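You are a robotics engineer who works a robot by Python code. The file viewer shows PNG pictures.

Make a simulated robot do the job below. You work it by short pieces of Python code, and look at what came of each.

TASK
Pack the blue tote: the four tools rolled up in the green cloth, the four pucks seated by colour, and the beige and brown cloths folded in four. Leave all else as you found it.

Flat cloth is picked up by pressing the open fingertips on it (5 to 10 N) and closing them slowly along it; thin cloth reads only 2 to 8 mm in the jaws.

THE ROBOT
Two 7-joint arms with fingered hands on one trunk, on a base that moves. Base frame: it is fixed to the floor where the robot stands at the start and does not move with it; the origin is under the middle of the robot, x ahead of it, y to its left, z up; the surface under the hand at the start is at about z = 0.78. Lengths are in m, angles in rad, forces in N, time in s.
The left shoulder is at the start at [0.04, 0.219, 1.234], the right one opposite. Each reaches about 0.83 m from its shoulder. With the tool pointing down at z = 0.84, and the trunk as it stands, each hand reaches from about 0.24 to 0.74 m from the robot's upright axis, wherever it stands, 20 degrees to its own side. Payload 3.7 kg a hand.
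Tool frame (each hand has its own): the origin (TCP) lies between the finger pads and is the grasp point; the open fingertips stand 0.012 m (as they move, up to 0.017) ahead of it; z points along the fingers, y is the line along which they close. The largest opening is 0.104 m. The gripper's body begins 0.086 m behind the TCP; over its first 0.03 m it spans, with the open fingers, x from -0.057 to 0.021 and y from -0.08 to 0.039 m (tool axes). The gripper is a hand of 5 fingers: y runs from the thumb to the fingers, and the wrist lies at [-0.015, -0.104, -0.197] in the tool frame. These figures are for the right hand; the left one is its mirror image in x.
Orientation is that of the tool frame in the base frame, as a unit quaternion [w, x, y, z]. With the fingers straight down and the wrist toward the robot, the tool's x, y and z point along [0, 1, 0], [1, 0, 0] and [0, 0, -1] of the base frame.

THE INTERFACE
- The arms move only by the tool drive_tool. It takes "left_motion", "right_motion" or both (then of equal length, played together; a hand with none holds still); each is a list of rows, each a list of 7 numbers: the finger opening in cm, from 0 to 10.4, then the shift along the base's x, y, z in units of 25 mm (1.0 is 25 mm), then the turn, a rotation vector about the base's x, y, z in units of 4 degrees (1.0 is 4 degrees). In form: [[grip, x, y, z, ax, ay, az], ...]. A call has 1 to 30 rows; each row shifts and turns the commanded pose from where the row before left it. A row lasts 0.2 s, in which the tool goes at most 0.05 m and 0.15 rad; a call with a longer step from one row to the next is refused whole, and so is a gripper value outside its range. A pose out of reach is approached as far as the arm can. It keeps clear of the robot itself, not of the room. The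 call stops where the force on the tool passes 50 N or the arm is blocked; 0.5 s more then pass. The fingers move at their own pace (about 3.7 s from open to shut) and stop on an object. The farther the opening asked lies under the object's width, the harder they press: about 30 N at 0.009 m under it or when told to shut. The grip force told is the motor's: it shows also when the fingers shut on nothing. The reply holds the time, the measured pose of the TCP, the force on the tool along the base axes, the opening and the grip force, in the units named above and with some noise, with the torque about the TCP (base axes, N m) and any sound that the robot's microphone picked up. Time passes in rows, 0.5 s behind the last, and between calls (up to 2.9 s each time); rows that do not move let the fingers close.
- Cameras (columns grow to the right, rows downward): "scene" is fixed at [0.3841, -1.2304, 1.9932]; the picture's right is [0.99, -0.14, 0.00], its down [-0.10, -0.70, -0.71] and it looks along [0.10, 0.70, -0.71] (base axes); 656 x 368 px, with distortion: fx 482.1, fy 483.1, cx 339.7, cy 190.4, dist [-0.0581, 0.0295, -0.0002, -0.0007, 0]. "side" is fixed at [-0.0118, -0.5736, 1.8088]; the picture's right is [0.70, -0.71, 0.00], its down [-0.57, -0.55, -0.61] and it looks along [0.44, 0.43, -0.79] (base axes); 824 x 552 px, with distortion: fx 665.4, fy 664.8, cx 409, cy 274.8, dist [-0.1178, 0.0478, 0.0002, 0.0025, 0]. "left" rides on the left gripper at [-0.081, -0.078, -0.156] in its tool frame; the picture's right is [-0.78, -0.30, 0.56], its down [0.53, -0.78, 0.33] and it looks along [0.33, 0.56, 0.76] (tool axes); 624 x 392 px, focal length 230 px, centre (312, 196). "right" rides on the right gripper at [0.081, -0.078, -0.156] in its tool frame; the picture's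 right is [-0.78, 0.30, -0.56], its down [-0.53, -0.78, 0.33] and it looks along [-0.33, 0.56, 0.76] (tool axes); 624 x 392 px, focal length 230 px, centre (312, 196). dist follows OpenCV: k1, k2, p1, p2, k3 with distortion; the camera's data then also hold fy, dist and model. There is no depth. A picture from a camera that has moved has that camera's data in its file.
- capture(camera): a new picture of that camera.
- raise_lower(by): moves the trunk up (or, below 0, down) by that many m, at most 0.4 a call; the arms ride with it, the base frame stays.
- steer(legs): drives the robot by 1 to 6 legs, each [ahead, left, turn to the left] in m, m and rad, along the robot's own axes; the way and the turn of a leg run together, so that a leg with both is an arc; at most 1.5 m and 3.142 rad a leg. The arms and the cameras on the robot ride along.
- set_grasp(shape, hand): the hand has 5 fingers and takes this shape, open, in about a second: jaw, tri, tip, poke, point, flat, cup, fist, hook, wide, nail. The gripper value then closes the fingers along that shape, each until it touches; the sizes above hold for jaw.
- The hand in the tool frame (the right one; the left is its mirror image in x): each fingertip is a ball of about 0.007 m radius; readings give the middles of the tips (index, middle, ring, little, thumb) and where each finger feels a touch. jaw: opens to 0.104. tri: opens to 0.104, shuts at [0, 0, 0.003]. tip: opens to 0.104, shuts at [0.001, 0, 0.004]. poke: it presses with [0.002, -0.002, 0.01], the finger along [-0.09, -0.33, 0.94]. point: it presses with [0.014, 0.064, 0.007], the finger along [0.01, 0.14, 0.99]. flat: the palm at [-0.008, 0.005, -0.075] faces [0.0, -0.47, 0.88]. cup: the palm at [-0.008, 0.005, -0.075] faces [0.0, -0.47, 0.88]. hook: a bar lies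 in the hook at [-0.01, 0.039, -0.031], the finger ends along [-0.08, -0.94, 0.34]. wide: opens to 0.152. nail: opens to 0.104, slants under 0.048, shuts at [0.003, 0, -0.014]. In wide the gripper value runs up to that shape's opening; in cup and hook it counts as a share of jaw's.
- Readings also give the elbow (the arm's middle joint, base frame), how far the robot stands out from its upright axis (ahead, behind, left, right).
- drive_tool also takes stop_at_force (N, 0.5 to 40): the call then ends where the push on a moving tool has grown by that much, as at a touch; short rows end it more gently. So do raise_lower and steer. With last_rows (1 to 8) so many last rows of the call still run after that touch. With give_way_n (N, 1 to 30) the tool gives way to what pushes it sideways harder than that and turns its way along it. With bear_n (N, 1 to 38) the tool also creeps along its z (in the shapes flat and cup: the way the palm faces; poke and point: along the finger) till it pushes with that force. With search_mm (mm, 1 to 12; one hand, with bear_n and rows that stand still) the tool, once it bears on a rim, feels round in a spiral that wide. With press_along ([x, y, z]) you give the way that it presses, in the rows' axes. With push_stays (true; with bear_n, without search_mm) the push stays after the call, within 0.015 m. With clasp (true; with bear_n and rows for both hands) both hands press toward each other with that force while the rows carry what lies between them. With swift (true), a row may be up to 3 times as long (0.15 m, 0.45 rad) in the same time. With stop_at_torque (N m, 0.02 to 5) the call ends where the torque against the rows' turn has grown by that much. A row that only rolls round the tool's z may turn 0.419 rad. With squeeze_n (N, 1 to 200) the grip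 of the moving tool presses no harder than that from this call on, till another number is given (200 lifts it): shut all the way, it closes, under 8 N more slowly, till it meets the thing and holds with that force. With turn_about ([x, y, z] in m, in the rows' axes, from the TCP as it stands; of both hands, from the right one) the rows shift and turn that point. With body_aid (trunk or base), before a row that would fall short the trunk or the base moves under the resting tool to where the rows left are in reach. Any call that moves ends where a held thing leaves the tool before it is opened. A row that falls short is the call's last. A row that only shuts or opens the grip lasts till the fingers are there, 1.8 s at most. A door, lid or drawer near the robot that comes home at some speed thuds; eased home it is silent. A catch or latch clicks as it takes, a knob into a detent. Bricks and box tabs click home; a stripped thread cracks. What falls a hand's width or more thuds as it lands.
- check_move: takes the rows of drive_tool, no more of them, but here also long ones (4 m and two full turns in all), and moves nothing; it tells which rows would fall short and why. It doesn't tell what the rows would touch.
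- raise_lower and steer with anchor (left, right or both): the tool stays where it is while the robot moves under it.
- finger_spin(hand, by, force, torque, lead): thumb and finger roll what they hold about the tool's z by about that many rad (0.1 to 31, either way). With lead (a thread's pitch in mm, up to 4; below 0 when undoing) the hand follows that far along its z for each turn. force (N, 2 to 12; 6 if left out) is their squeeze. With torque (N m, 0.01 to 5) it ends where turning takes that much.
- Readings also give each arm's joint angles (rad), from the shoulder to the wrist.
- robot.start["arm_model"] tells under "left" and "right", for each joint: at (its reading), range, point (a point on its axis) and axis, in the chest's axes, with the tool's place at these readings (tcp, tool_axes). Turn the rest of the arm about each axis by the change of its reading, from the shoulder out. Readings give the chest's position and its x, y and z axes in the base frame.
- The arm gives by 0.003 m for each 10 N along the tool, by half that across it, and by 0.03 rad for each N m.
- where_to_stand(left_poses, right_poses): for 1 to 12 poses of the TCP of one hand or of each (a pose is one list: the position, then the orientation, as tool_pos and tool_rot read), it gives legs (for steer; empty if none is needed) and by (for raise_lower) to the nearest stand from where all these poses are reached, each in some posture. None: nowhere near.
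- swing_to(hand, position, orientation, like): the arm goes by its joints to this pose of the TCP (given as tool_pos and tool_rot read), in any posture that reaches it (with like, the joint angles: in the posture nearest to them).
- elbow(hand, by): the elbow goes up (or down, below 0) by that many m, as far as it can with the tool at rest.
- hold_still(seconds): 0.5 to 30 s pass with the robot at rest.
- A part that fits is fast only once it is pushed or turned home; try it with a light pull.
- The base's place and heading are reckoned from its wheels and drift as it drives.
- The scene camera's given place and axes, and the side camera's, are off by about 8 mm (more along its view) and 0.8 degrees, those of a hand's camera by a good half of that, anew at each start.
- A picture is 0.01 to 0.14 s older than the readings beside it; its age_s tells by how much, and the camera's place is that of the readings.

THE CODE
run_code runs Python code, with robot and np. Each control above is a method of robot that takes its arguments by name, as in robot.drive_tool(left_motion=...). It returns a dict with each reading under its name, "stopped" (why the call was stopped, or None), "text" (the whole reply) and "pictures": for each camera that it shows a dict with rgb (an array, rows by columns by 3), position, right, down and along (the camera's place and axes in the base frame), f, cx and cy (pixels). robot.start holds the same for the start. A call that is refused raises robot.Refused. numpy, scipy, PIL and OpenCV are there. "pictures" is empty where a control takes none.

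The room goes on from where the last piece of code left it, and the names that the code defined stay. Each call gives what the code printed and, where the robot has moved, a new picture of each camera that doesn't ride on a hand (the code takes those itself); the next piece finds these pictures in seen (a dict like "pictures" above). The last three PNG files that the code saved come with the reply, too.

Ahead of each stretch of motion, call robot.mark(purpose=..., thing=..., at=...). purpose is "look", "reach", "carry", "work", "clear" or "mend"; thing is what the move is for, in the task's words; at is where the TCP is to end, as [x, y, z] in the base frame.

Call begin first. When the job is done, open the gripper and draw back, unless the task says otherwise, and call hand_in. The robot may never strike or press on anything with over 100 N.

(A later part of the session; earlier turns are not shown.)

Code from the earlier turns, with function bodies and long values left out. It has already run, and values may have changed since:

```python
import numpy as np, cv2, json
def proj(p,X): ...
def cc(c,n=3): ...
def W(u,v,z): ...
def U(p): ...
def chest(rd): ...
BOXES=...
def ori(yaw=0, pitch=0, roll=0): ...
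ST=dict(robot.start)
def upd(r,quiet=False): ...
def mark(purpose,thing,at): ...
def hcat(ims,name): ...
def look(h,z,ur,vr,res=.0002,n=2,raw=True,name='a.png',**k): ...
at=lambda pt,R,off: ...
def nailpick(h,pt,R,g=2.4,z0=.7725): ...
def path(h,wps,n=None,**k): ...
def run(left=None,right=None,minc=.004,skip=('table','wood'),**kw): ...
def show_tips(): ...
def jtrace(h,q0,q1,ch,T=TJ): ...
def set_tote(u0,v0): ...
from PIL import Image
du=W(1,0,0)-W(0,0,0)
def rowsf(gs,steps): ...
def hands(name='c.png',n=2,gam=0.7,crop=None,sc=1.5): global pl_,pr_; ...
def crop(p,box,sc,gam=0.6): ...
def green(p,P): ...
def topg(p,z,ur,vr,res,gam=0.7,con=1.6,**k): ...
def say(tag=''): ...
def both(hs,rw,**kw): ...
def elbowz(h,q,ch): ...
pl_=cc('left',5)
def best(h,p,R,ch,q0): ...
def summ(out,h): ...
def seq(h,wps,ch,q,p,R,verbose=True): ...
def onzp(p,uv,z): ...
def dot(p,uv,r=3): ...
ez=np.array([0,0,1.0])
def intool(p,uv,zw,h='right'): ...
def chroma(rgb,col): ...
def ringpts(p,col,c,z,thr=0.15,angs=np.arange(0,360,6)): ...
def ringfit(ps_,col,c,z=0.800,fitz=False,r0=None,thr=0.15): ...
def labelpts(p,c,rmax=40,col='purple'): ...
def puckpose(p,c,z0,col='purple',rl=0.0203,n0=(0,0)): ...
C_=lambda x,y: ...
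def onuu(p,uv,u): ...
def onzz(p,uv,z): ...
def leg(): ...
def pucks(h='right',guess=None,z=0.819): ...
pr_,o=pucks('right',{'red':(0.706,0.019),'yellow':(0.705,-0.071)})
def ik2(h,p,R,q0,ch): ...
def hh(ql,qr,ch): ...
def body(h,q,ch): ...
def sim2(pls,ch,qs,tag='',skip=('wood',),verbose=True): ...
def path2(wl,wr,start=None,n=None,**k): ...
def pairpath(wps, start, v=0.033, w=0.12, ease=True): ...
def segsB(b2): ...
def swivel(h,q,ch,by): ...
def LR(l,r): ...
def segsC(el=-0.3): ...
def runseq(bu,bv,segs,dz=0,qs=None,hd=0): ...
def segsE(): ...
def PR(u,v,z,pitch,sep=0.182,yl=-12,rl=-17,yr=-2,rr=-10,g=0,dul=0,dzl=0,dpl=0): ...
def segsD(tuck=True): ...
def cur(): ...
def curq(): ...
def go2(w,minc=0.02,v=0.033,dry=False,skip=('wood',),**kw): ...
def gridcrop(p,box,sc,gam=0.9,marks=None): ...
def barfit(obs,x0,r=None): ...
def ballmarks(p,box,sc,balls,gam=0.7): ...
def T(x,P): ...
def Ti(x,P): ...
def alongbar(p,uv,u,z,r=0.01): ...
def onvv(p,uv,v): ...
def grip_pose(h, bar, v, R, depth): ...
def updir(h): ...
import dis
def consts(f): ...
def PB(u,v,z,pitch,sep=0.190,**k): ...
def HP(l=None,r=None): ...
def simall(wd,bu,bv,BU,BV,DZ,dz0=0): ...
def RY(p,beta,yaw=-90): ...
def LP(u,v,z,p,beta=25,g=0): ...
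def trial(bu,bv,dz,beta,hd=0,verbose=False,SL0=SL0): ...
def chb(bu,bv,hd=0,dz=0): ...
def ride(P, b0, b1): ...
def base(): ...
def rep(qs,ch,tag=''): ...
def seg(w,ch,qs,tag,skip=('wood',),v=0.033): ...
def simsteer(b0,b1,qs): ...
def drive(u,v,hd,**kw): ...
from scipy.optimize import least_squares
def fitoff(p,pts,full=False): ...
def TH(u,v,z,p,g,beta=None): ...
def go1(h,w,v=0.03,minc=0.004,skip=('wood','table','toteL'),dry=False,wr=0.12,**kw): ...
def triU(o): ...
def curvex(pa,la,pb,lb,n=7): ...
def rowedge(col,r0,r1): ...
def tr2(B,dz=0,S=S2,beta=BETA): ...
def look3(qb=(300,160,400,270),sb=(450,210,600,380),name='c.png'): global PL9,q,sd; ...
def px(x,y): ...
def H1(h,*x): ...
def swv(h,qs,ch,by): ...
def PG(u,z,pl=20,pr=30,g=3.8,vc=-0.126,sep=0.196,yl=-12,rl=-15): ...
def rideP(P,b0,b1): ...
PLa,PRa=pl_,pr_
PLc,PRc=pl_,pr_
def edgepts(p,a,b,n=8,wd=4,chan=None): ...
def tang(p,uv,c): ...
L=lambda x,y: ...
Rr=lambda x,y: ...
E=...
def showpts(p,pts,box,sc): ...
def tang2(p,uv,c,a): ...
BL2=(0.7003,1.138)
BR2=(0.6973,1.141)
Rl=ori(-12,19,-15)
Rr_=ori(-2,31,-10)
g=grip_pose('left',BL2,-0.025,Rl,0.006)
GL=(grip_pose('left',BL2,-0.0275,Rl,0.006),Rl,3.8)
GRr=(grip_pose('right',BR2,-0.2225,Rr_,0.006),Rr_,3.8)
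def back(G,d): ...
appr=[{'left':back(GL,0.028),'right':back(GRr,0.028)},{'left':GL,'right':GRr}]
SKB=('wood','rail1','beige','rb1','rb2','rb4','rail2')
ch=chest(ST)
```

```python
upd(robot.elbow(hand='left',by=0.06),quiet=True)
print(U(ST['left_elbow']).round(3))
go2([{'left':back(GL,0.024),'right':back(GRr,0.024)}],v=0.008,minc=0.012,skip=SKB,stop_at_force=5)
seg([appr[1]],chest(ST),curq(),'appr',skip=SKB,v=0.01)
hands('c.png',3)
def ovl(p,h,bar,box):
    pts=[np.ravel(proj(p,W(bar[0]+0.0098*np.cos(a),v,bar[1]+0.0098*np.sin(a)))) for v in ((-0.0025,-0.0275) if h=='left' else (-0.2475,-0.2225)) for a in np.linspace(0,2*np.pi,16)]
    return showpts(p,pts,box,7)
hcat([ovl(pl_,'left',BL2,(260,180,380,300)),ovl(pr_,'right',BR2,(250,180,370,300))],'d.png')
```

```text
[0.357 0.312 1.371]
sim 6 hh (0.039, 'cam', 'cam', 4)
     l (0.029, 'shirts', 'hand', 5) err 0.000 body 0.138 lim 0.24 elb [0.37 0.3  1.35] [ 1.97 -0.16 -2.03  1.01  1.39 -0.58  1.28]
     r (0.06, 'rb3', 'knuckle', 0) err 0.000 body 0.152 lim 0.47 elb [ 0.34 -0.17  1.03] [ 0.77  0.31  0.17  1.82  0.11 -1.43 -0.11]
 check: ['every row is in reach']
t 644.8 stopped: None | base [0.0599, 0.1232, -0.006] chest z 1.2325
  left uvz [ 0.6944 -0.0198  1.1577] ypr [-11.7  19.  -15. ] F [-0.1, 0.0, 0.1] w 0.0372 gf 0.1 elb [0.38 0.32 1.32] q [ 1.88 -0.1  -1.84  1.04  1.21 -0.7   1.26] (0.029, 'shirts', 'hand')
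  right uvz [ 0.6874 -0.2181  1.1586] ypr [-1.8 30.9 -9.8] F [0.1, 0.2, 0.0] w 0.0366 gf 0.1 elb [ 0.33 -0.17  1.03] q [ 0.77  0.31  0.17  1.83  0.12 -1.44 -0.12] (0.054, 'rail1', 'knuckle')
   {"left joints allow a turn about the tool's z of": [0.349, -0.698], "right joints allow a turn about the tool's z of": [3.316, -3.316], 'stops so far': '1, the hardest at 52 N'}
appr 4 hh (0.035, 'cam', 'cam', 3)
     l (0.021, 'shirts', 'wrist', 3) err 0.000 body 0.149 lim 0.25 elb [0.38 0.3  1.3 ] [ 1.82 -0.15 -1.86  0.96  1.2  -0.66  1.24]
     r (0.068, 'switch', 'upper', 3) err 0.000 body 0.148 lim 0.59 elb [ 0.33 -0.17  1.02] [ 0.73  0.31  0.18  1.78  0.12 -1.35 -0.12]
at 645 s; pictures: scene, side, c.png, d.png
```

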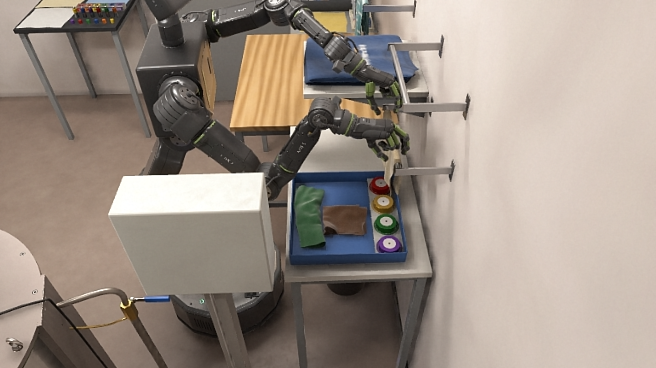

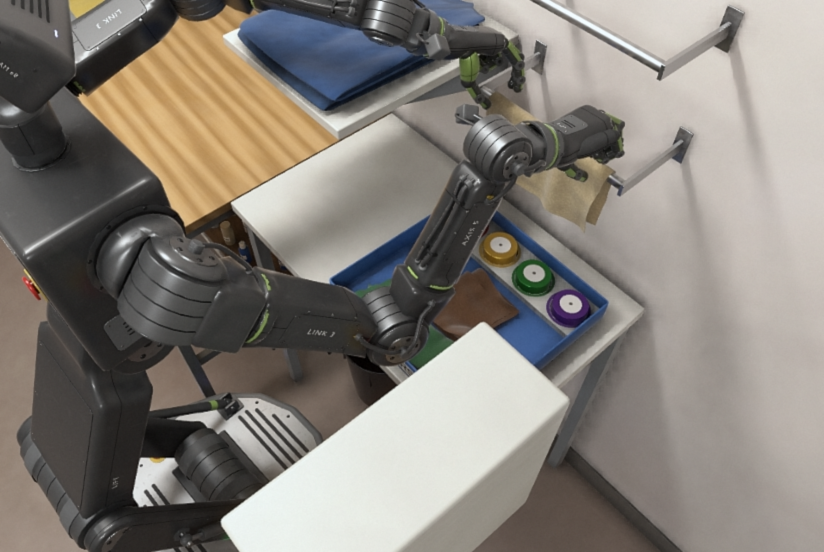

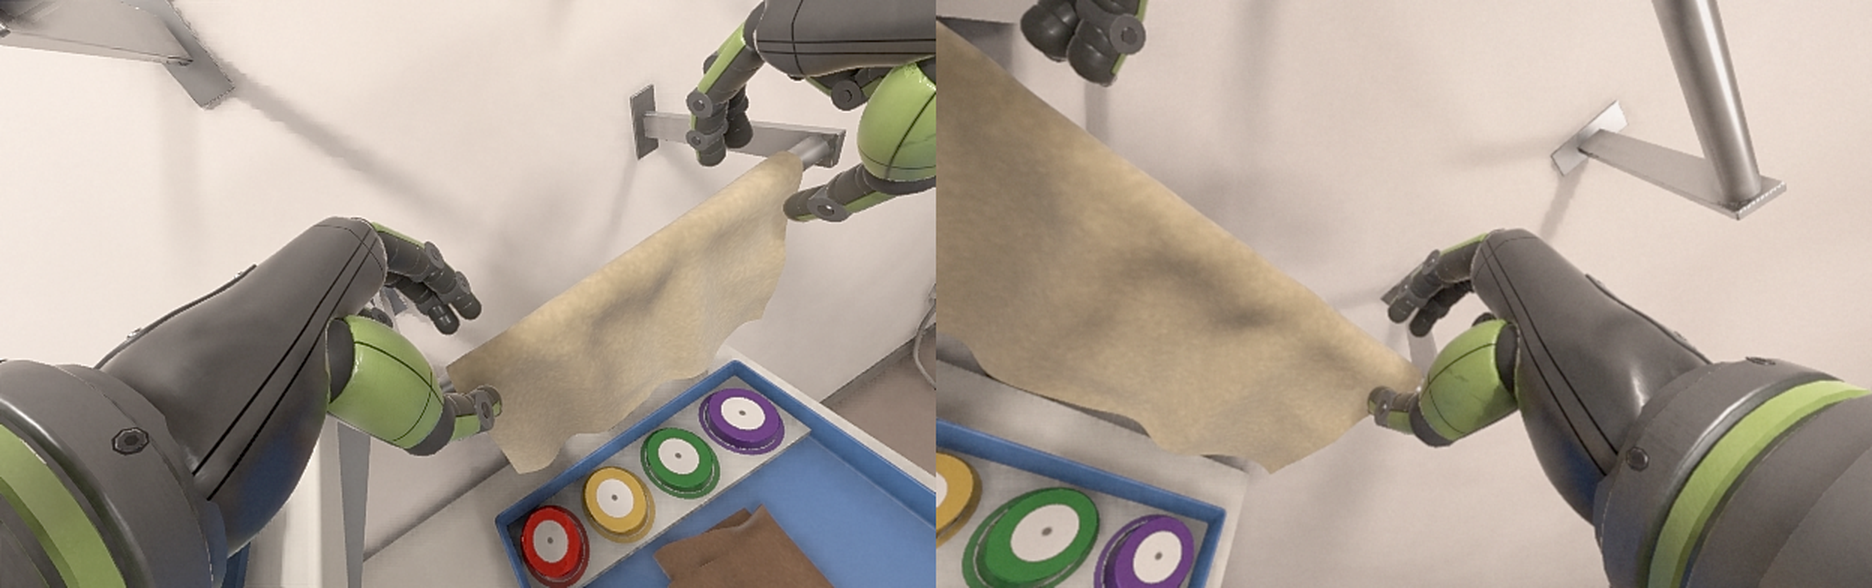

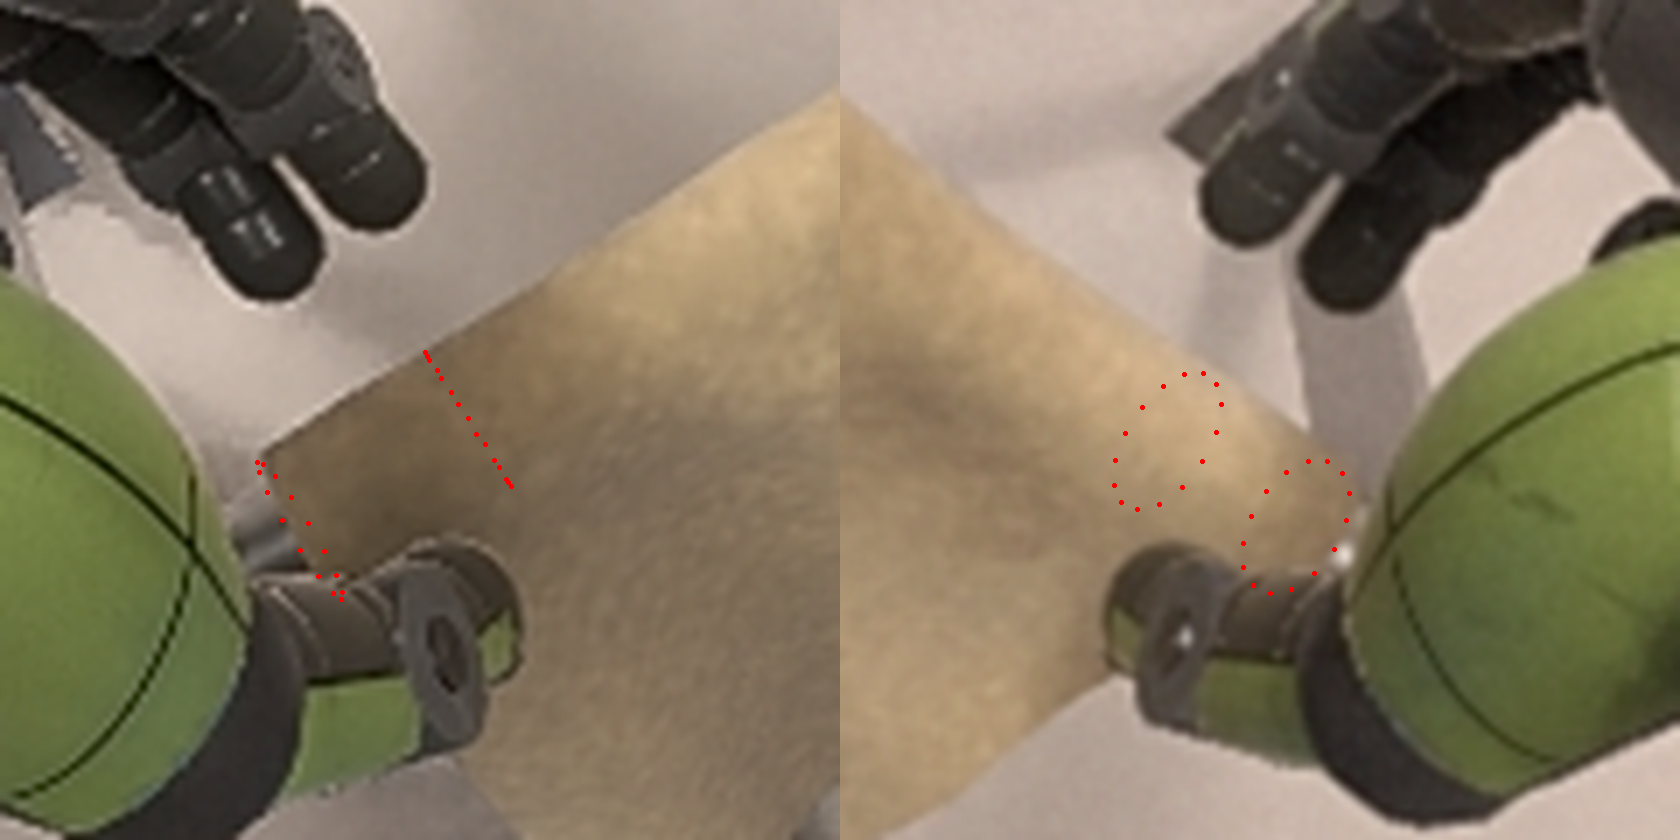

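```python
go2([appr[1]],v=0.008,minc=0.005,skip=SKB,stop_at_force=5)
assert ST['stopped'] is None
mark('work','beige cloth',W(0.693,-0.126,1.158))
both(['left','right'],rowsf([0]*5,[np.zeros(3)]*5),squeeze_n=8.5)
say('closed')
hands('c.png',3)
```

```text
sim 4 hh (0.035, 'cam', 'cam', 3)
     l (0.021, 'shirts', 'wrist', 3) err 0.000 body 0.149 lim 0.25 elb [0.38 0.3  1.3 ] [ 1.82 -0.15 -1.86  0.96  1.2  -0.66  1.24]
     r (0.068, 'switch', 'upper', 3) err 0.000 body 0.148 lim 0.59 elb [ 0.33 -0.17  1.02] [ 0.73  0.31  0.18  1.78  0.12 -1.35 -0.12]
 check: ['every row is in reach']
t 646.2 stopped: None | base [0.0599, 0.1232, -0.006] chest z 1.232
  left uvz [ 0.7006 -0.0295  1.1353] ypr [-12.3  18.8 -14.9] F [0.0, -0.4, 0.2] w 0.0372 gf 0.0 elb [0.38 0.31 1.29] q [ 1.76 -0.13 -1.74  0.98  1.1  -0.74  1.2 ] (0.02, 'shirts', 'elbow')
  right uvz [ 0.6984 -0.2228  1.1389] ypr [ -1.9  31.1 -10.1] F [0.0, -0.4, 0.1] w 0.0366 gf 0.1 elb [ 0.33 -0.17  1.02] q [ 0.74  0.3   0.18  1.79  0.11 -1.36 -0.12] (0.034, 'rail1', 'knuckle')
   {"left joints allow a turn about the tool's z of": [0.349, -0.698], "right joints allow a turn about the tool's z of": [3.316, -3.142], 'stops so far': '1, the hardest at 52 N'}
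t 649.5 stopped: None | base [0.0599, 0.1232, -0.006] chest z 1.2322
  left uvz [ 0.7018 -0.0284  1.1344] ypr [-11.9  18.9 -14.9] F [1.3, 1.5, 0.0] w 0.0068 gf 8.9 elb [0.38 0.31 1.29] q [ 1.76 -0.13 -1.74  0.98  1.1  -0.74  1.21] (0.019, 'shirts', 'elbow')
  right uvz [ 0.6987 -0.2228  1.1392] ypr [ -2.  31. -10.] F [1.0, -0.6, 0.7] w 0.006 gf 8.9 elb [ 0.33 -0.17  1.02] q [ 0.73  0.3   0.18  1.79  0.11 -1.36 -0.12] (0.034, 'rail1', 'knuckle')
   {'left_mean force': [1.27, 0.56, 0.21], 'left_touch': [[-0.0125, 0.0083, 0.0024], None, None, None, None], 'right_mean force': [0.46, -0.3, 0.67], 'right_touch': [None, None, None, None, [-0.0005, -0.0091, 0.0001]], "left joints allow a turn about the tool's z of": [0.349, -0.698], "right joints allow a turn about the tool's z of": [3.316, -3.142], 'stops so far': '1, the hardest at 52 N'}
closed left w 0.0068 gf 8.9 [[-0.011, 0.0146, 0.0055], [0.009, 0.0064, 0.004], [-0.0006, -0.0156, 0.0025]]
closed right w 0.006 gf 8.9 [[0.0095, 0.0088, 0.0052], [-0.0091, 0.0135, 0.0051], [-0.0007, -0.016, 0.0027]]
at 650 s; pictures: scene, side, c.png
```

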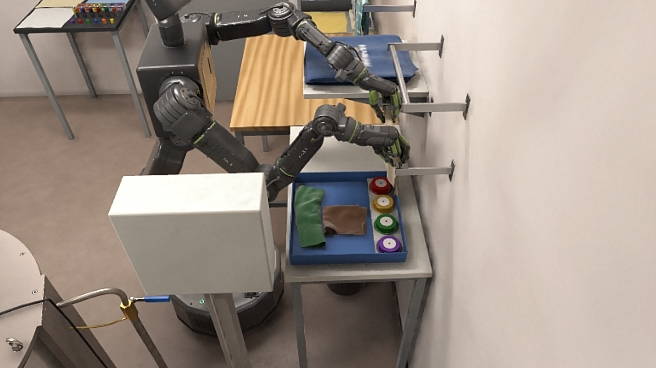

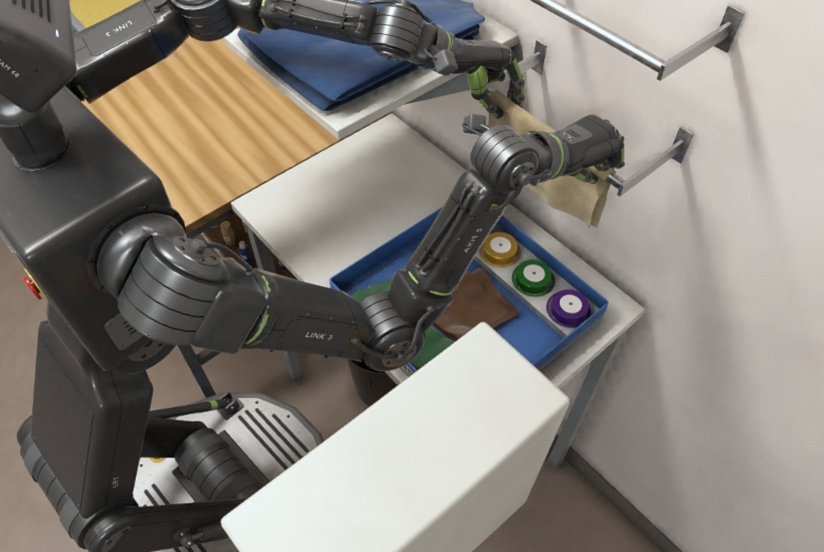

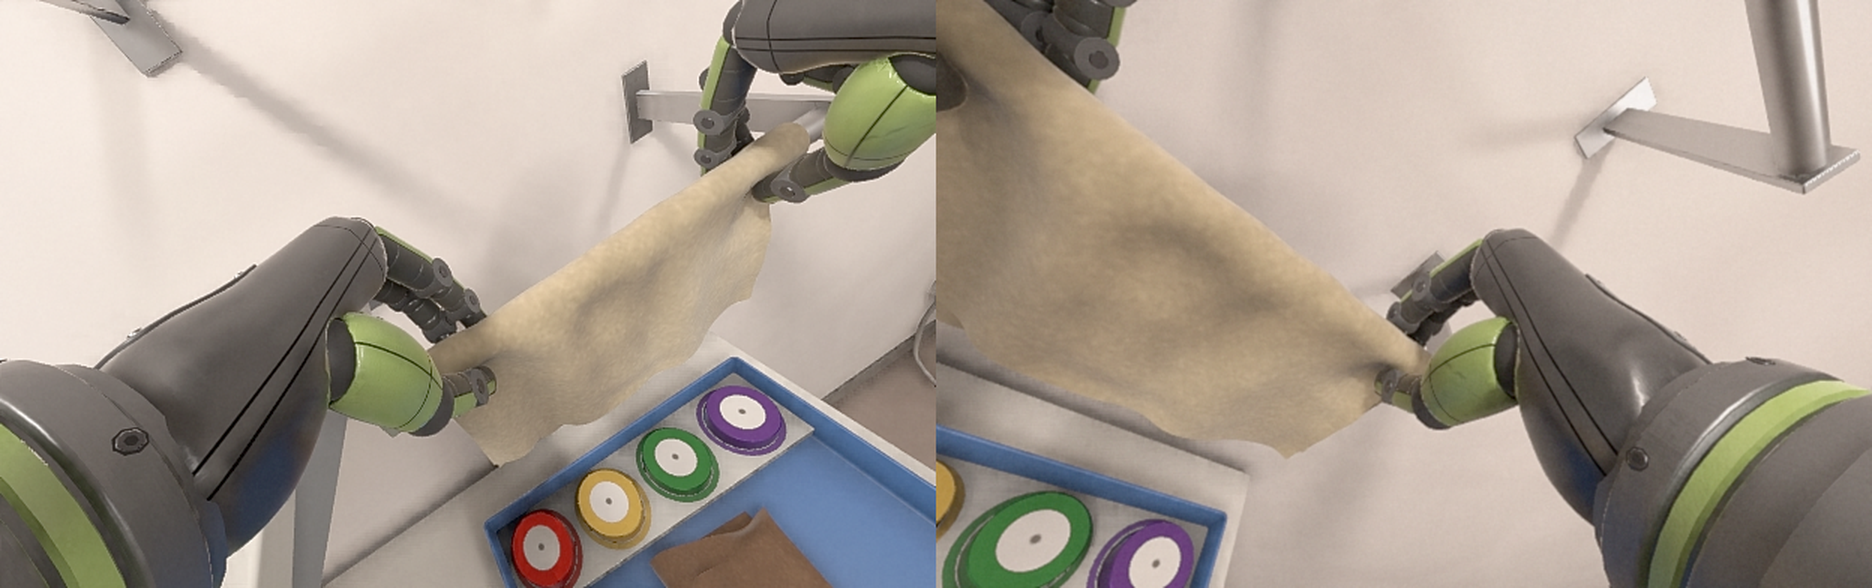

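```python
stp=[0.002]*5+[0.0015]*2+[0.001]*6
print(U(updir('left')).round(2),U(updir('right')).round(2))
both(['left','right'],{h:rowsf([0]*len(stp),[updir(h)*s_ for s_ in stp]) for h in ('left','right')},squeeze_n=8.5)
say('up')
hands('c.png',3)
hcat([crop(pl_,(270,190,360,300),5),crop(pl_,(460,60,560,170),5),crop(pr_,(270,190,360,300),5),crop(pr_,(0,0,110,110),5)],'d.png')
```

```text
[-0.27 -0.    0.96] [-0.51 -0.    0.86]
t 652.7 stopped: None | base [0.0599, 0.1232, -0.006] chest z 1.2337
  left uvz [ 0.6956 -0.0289  1.1568] ypr [-12.1  19.1 -15.1] F [0.9, 0.3, 3.1] w 0.0018 gf 8.2 elb [0.38 0.31 1.29] q [ 1.75 -0.12 -1.64  1.    1.07 -0.8   1.16] (0.026, 'shirts', 'elbow')
  right uvz [ 0.6878 -0.2225  1.1576] ypr [ -2.   31.3 -10.1] F [-0.1, 0.4, 3.6] w 0.0024 gf 4.7 elb [ 0.33 -0.18  1.03] q [ 0.76  0.32  0.18  1.83  0.12 -1.42 -0.12] (0.053, 'rail1', 'knuckle')
   {'right_touch': [[0.0092, 0.0021, 0.0093], None, None, None, None], "left joints allow a turn about the tool's z of": [0.524, -0.698], "right joints allow a turn about the tool's z of": [3.316, -3.316], 'stops so far': '1, the hardest at 52 N'}
up left w 0.0018 gf 8.2 [[-0.008, 0.0062, 0.0036], [0.0076, 0.0044, 0.0043], [-0.0014, -0.0071, 0.0024]]
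up right w 0.0024 gf 4.7 [[0.0095, 0.0058, 0.0046], [-0.0091, 0.0081, 0.0027], [-0.0003, -0.0075, 0.0022]]
at 654 s; pictures: scene, side, c.png, d.png
```

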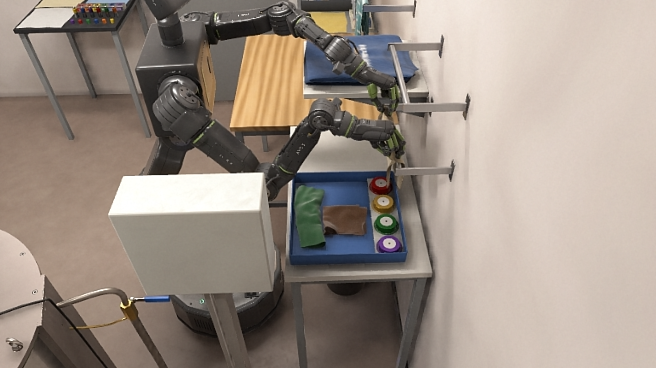

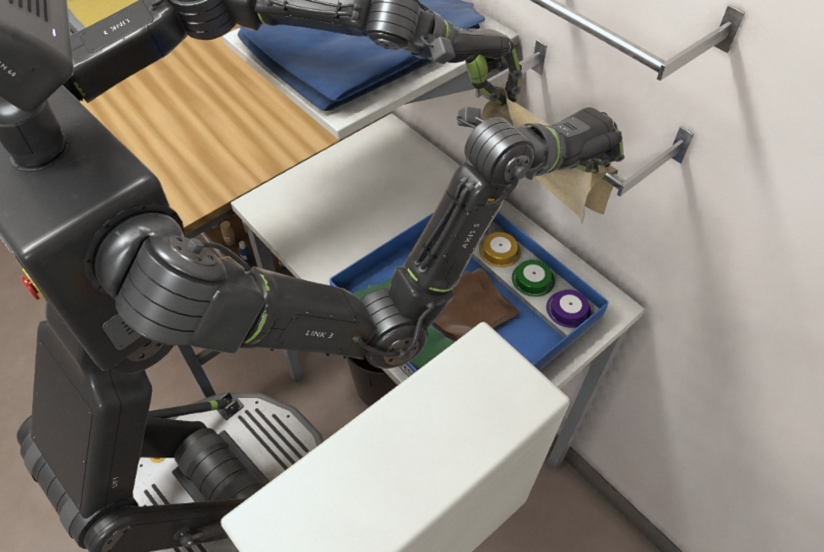

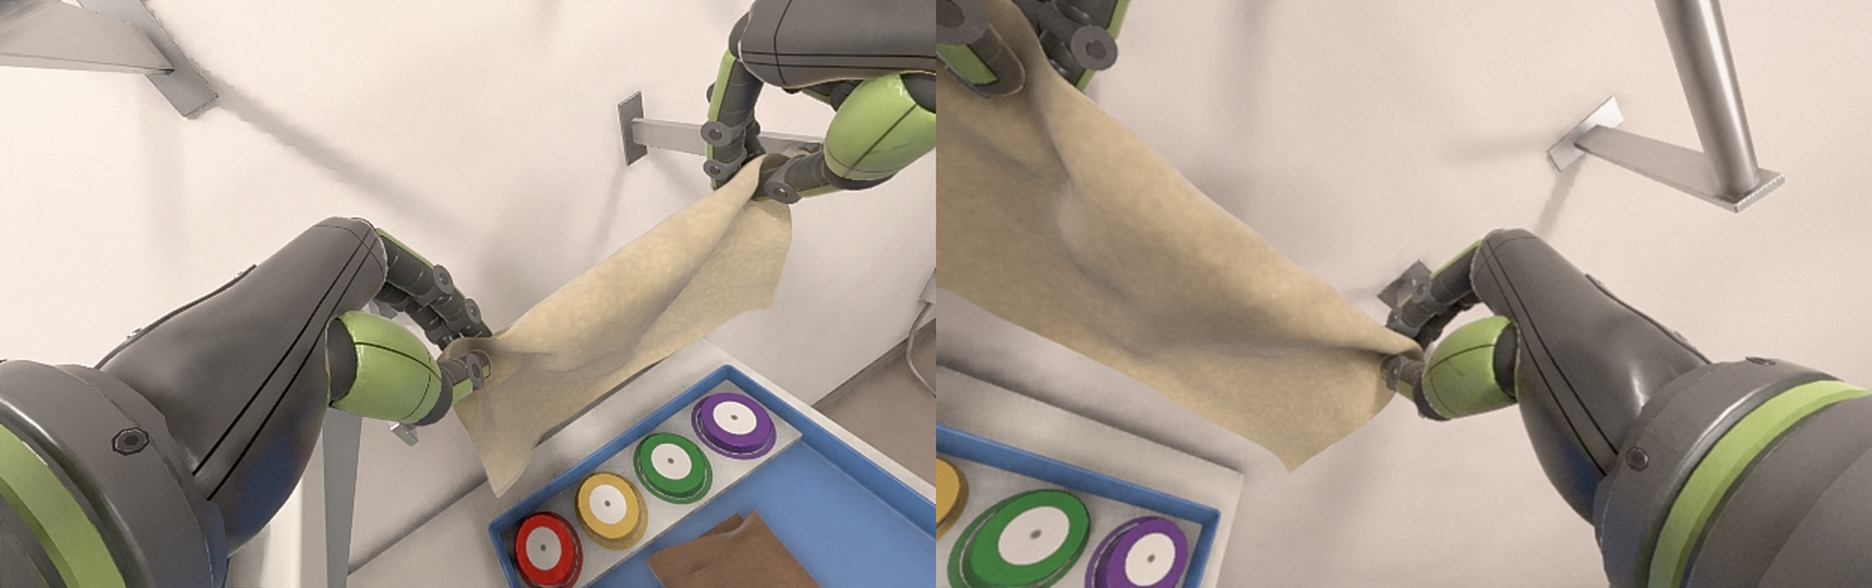

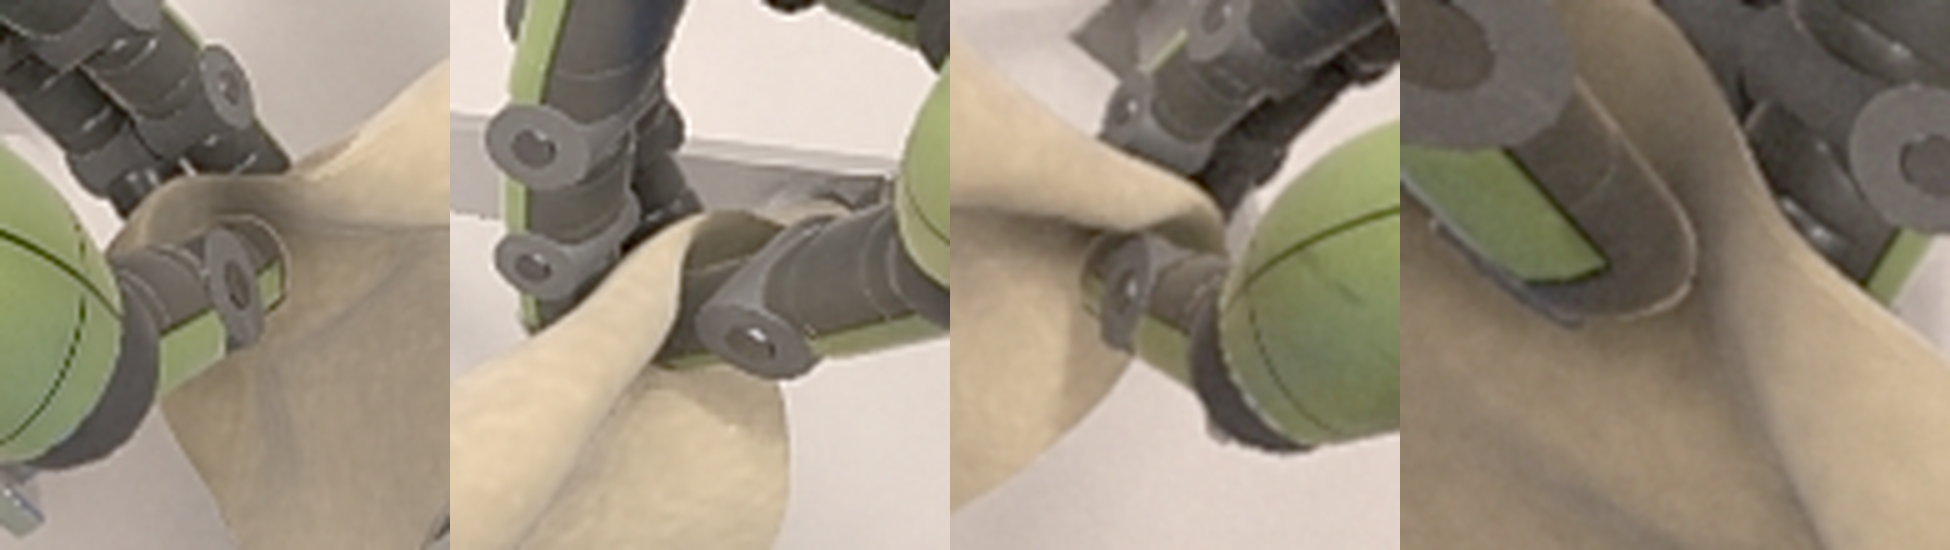

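```python
mark('carry','beige cloth',W(0.68,-0.126,1.175))
st=[np.zeros(3)]*2+[0.002*ez-0.0007*du]*2+[0.003*ez-0.0018*du]*5
both(['left','right'],rowsf([0]*len(st),st),squeeze_n=15)
say('lift')
hands('c.png',3)
sd=cc('side',4)
hcat([crop(pl_,(270,190,360,300),4),crop(pl_,(460,60,560,170),4),crop(pr_,(0,0,110,110),4),crop(sd,(520,110,660,230),4.5)],'d.png')
```

```text
t 655.9 stopped: None | base [0.0599, 0.1232, -0.006] chest z 1.2337
  left uvz [ 0.6853 -0.0293  1.1734] ypr [-12.1  18.9 -14.9] F [0.0, -0.4, -0.2] w 0.0 gf 7.2 elb [0.38 0.32 1.3 ] q [ 1.78 -0.1  -1.62  1.05  1.07 -0.84  1.18] (0.038, 'shirts', 'elbow')
  right uvz [ 0.6782 -0.2227  1.1746] ypr [ -2.  31. -10.] F [-0.2, 0.4, -0.2] w 0.0 gf 14.9 elb [ 0.34 -0.18  1.04] q [ 0.79  0.33  0.18  1.86  0.13 -1.48 -0.12] (0.055, 'rail2', 'knuckle')
   {"left joints allow a turn about the tool's z of": [1.047, -0.698], "right joints allow a turn about the tool's z of": [3.316, -3.316], 'stops so far': '1, the hardest at 52 N'}
lift left w 0.0 gf 7.2 [[-0.0089, 0.0047, 0.0033], [0.0089, 0.0034, 0.0039], [-0.0024, -0.0088, 0.0024]]
lift right w 0.0 gf 14.9 [[0.0096, 0.0031, 0.0041], [-0.0082, 0.0061, 0.0032], [-0.0012, -0.0068, 0.0022]]
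at 656 s; pictures: scene, side, c.png, d.png
```

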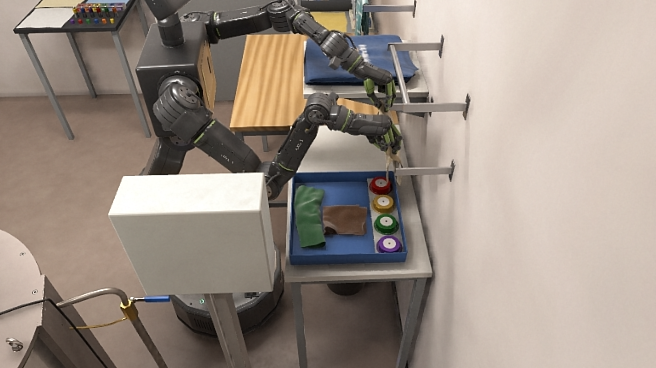

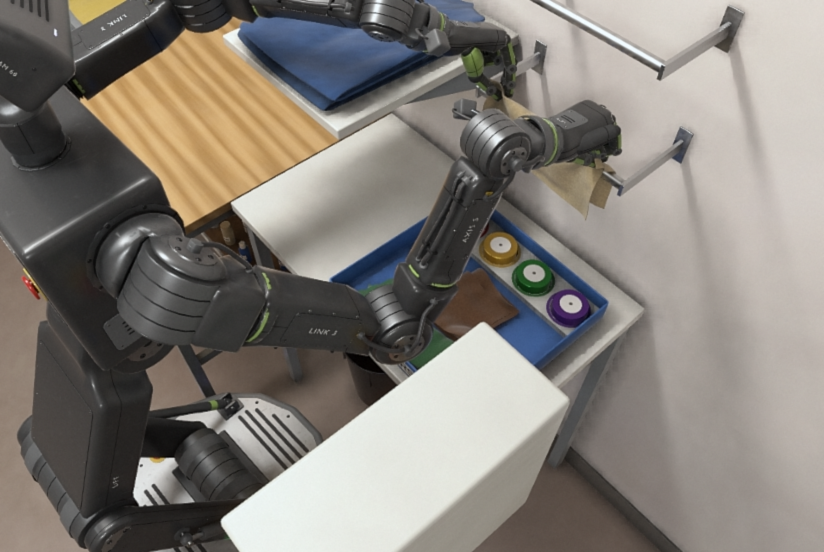

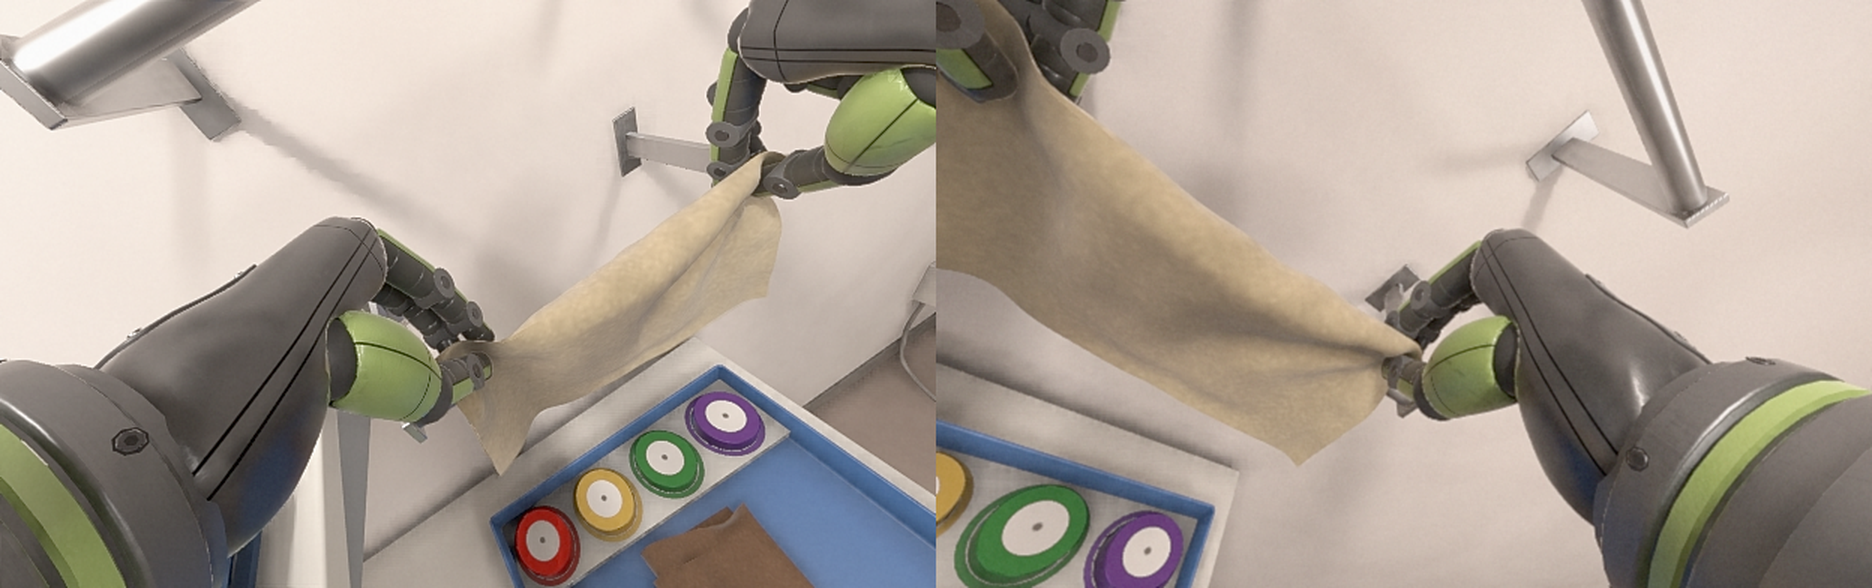

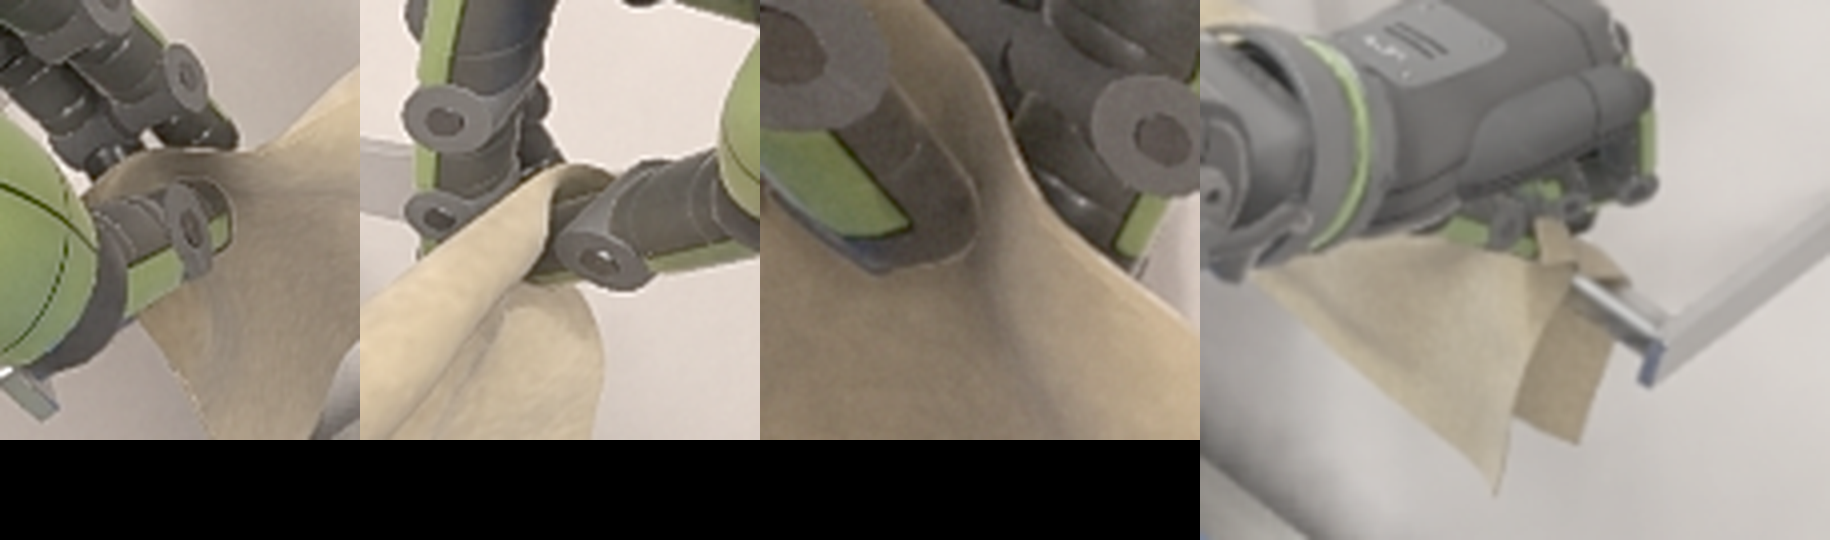

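```python
print(BOXES)
hands('c.png')
s=cc('side',2); sc=cc('scene',2)
Image.fromarray(np.asarray(s['rgb']).astype(np.uint8)).resize((1648,1104),Image.LANCZOS).save('a.png')
Image.fromarray(np.asarray(sc['rgb']).astype(np.uint8)).resize((1640,920),Image.LANCZOS).save('b.png')
print(ST['text'])
```

```text
{'shelf': ((0.444, 0.065, 1.141), (0.829, 0.397, 1.164)), 'brk1': ((0.619, 0.08199999999999999, 1.1), (0.829, 0.10700000000000001, 1.142)), 'brk1b': ((0.719, 0.08199999999999999, 1.04), (0.829, 0.10700000000000001, 1.142)), 'brk2': ((0.619, 0.352, 1.1), (0.829, 0.382, 1.142)), 'brk2b': ((0.719, 0.352, 1.04), (0.829, 0.382, 1.142)), 'wbox': ((0.013999999999999999, -0.455, 0.872), (0.353, -0.331, 1.197)), 'wall': ((0.827, -2.008, 0), (0.999, 1.992, 2)), 'table': ((0.378, -0.341, 0.755), (0.827, 0.40499999999999997, 0.778)), 'wood': ((0.135, 0.407, 0.745), (0.749, 1.212, 0.778)), 'rail1': ((0.676, -0.278, 1.128), (0.696, 0.017, 1.152)), 'rail2': ((0.676, -0.278, 1.328), (0.696, 0.017, 1.352)), 'beige': ((0.673, -0.253, 1.018), (0.714, -0.008, 1.15)), 'rb1': ((0.679, -0.28, 1.126), (0.829, -0.27, 1.154)), 'rb2': ((0.679, 0.009000000000000001, 1.126), (0.829, 0.019, 1.154)), 'rb3': ((0.679, -0.28, 1.326), (0.829, -0.27, 1.354)), 'rb4': ((0.679, 0.009000000000000001, 1.326), (0.829, 0.019, 1.354)), 'switch': ((np.float64(0.24608018797200695), -0.338, np.float64(0.8763860650670618)), (np.float64(0.32608018797200694), -0.293, np.float64(0.9763860650670619))), 'toteN': ((0.39799999999999996, -0.3, 0.778), (0.40399999999999997, 0.06799999999999999, 0.829)), 'toteL': ((0.39799999999999996, 0.061999999999999986, 0.778), (0.754, 0.06799999999999999, 0.829)), 'toteF': ((0.748, -0.3, 0.778), (0.754, 0.06799999999999999, 0.829)), 'toteR': ((0.39799999999999996, -0.3, 0.778), (0.754, -0.294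, 0.829)), 'shirts': ((0.45, 0.098, 1.16), (0.81, 0.39, 1.21))}
t: 655.9
left_tool_pos: [0.6812, -0.0806, 1.1734]
left_tool_rot: [0.207, 0.796, 0.569, -0.005]
left_ft_force: [0.0, -0.4, -0.2]
left_moment: [0.02, -0.02, 0.03]
left_grip_width: 0.0
left_finger_force: 7.2
left_shape: tri
left_fingertips: [[-0.0089, 0.0047, 0.0033], [0.0089, 0.0034, 0.0039], [0.0247, -0.0044, -0.0656], [0.0362, -0.0051, -0.0711], [-0.0024, -0.0088, 0.0024]]
left_joint angles: [1.785, -0.101, -1.62, 1.047, 1.073, -0.845, 1.18]
left_elbow: [0.4059, 0.2881, 1.2999]
right_tool_pos: [0.6596, -0.2729, 1.1746]
right_tool_rot: [0.255, 0.731, 0.623, 0.115]
right_ft_force: [-0.2, 0.4, -0.2]
right_moment: [-0.03, -0.05, -0.05]
right_grip_width: 0.0
right_finger_force: 14.9
right_shape: tri
right_fingertips: [[0.0096, 0.0031, 0.0041], [-0.0082, 0.0061, 0.0032], [-0.0249, -0.0033, -0.0644], [-0.0375, -0.006, -0.07], [-0.0012, -0.0068, 0.0022]]
right_joint angles: [0.789, 0.326, 0.176, 1.862, 0.129, -1.485, -0.115]
right_elbow: [0.3239, -0.2029, 1.037]
left joints allow a turn about the tool's z of: [1.047, -0.698]
right joints allow a turn about the tool's z of: [3.316, -3.316]
trunk travel left (down, up): [-0.471, 0.001]
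robot x, y, heading: [0.0599, 0.1232, -0.006]
stands out: [0.66, 0.29, 0.28, 0.44]
chest position: [0.0628, 0.1197, 1.2337]
chest axes: [[1.0, -0.0028, -0.0034], [0.0028, 1.0, 0.0018], [0.0034, -0.0018, 1.0]]
stops so far: 1, the hardest at 52 N
at 656 s; pictures: c.png, a.png, b.png
```

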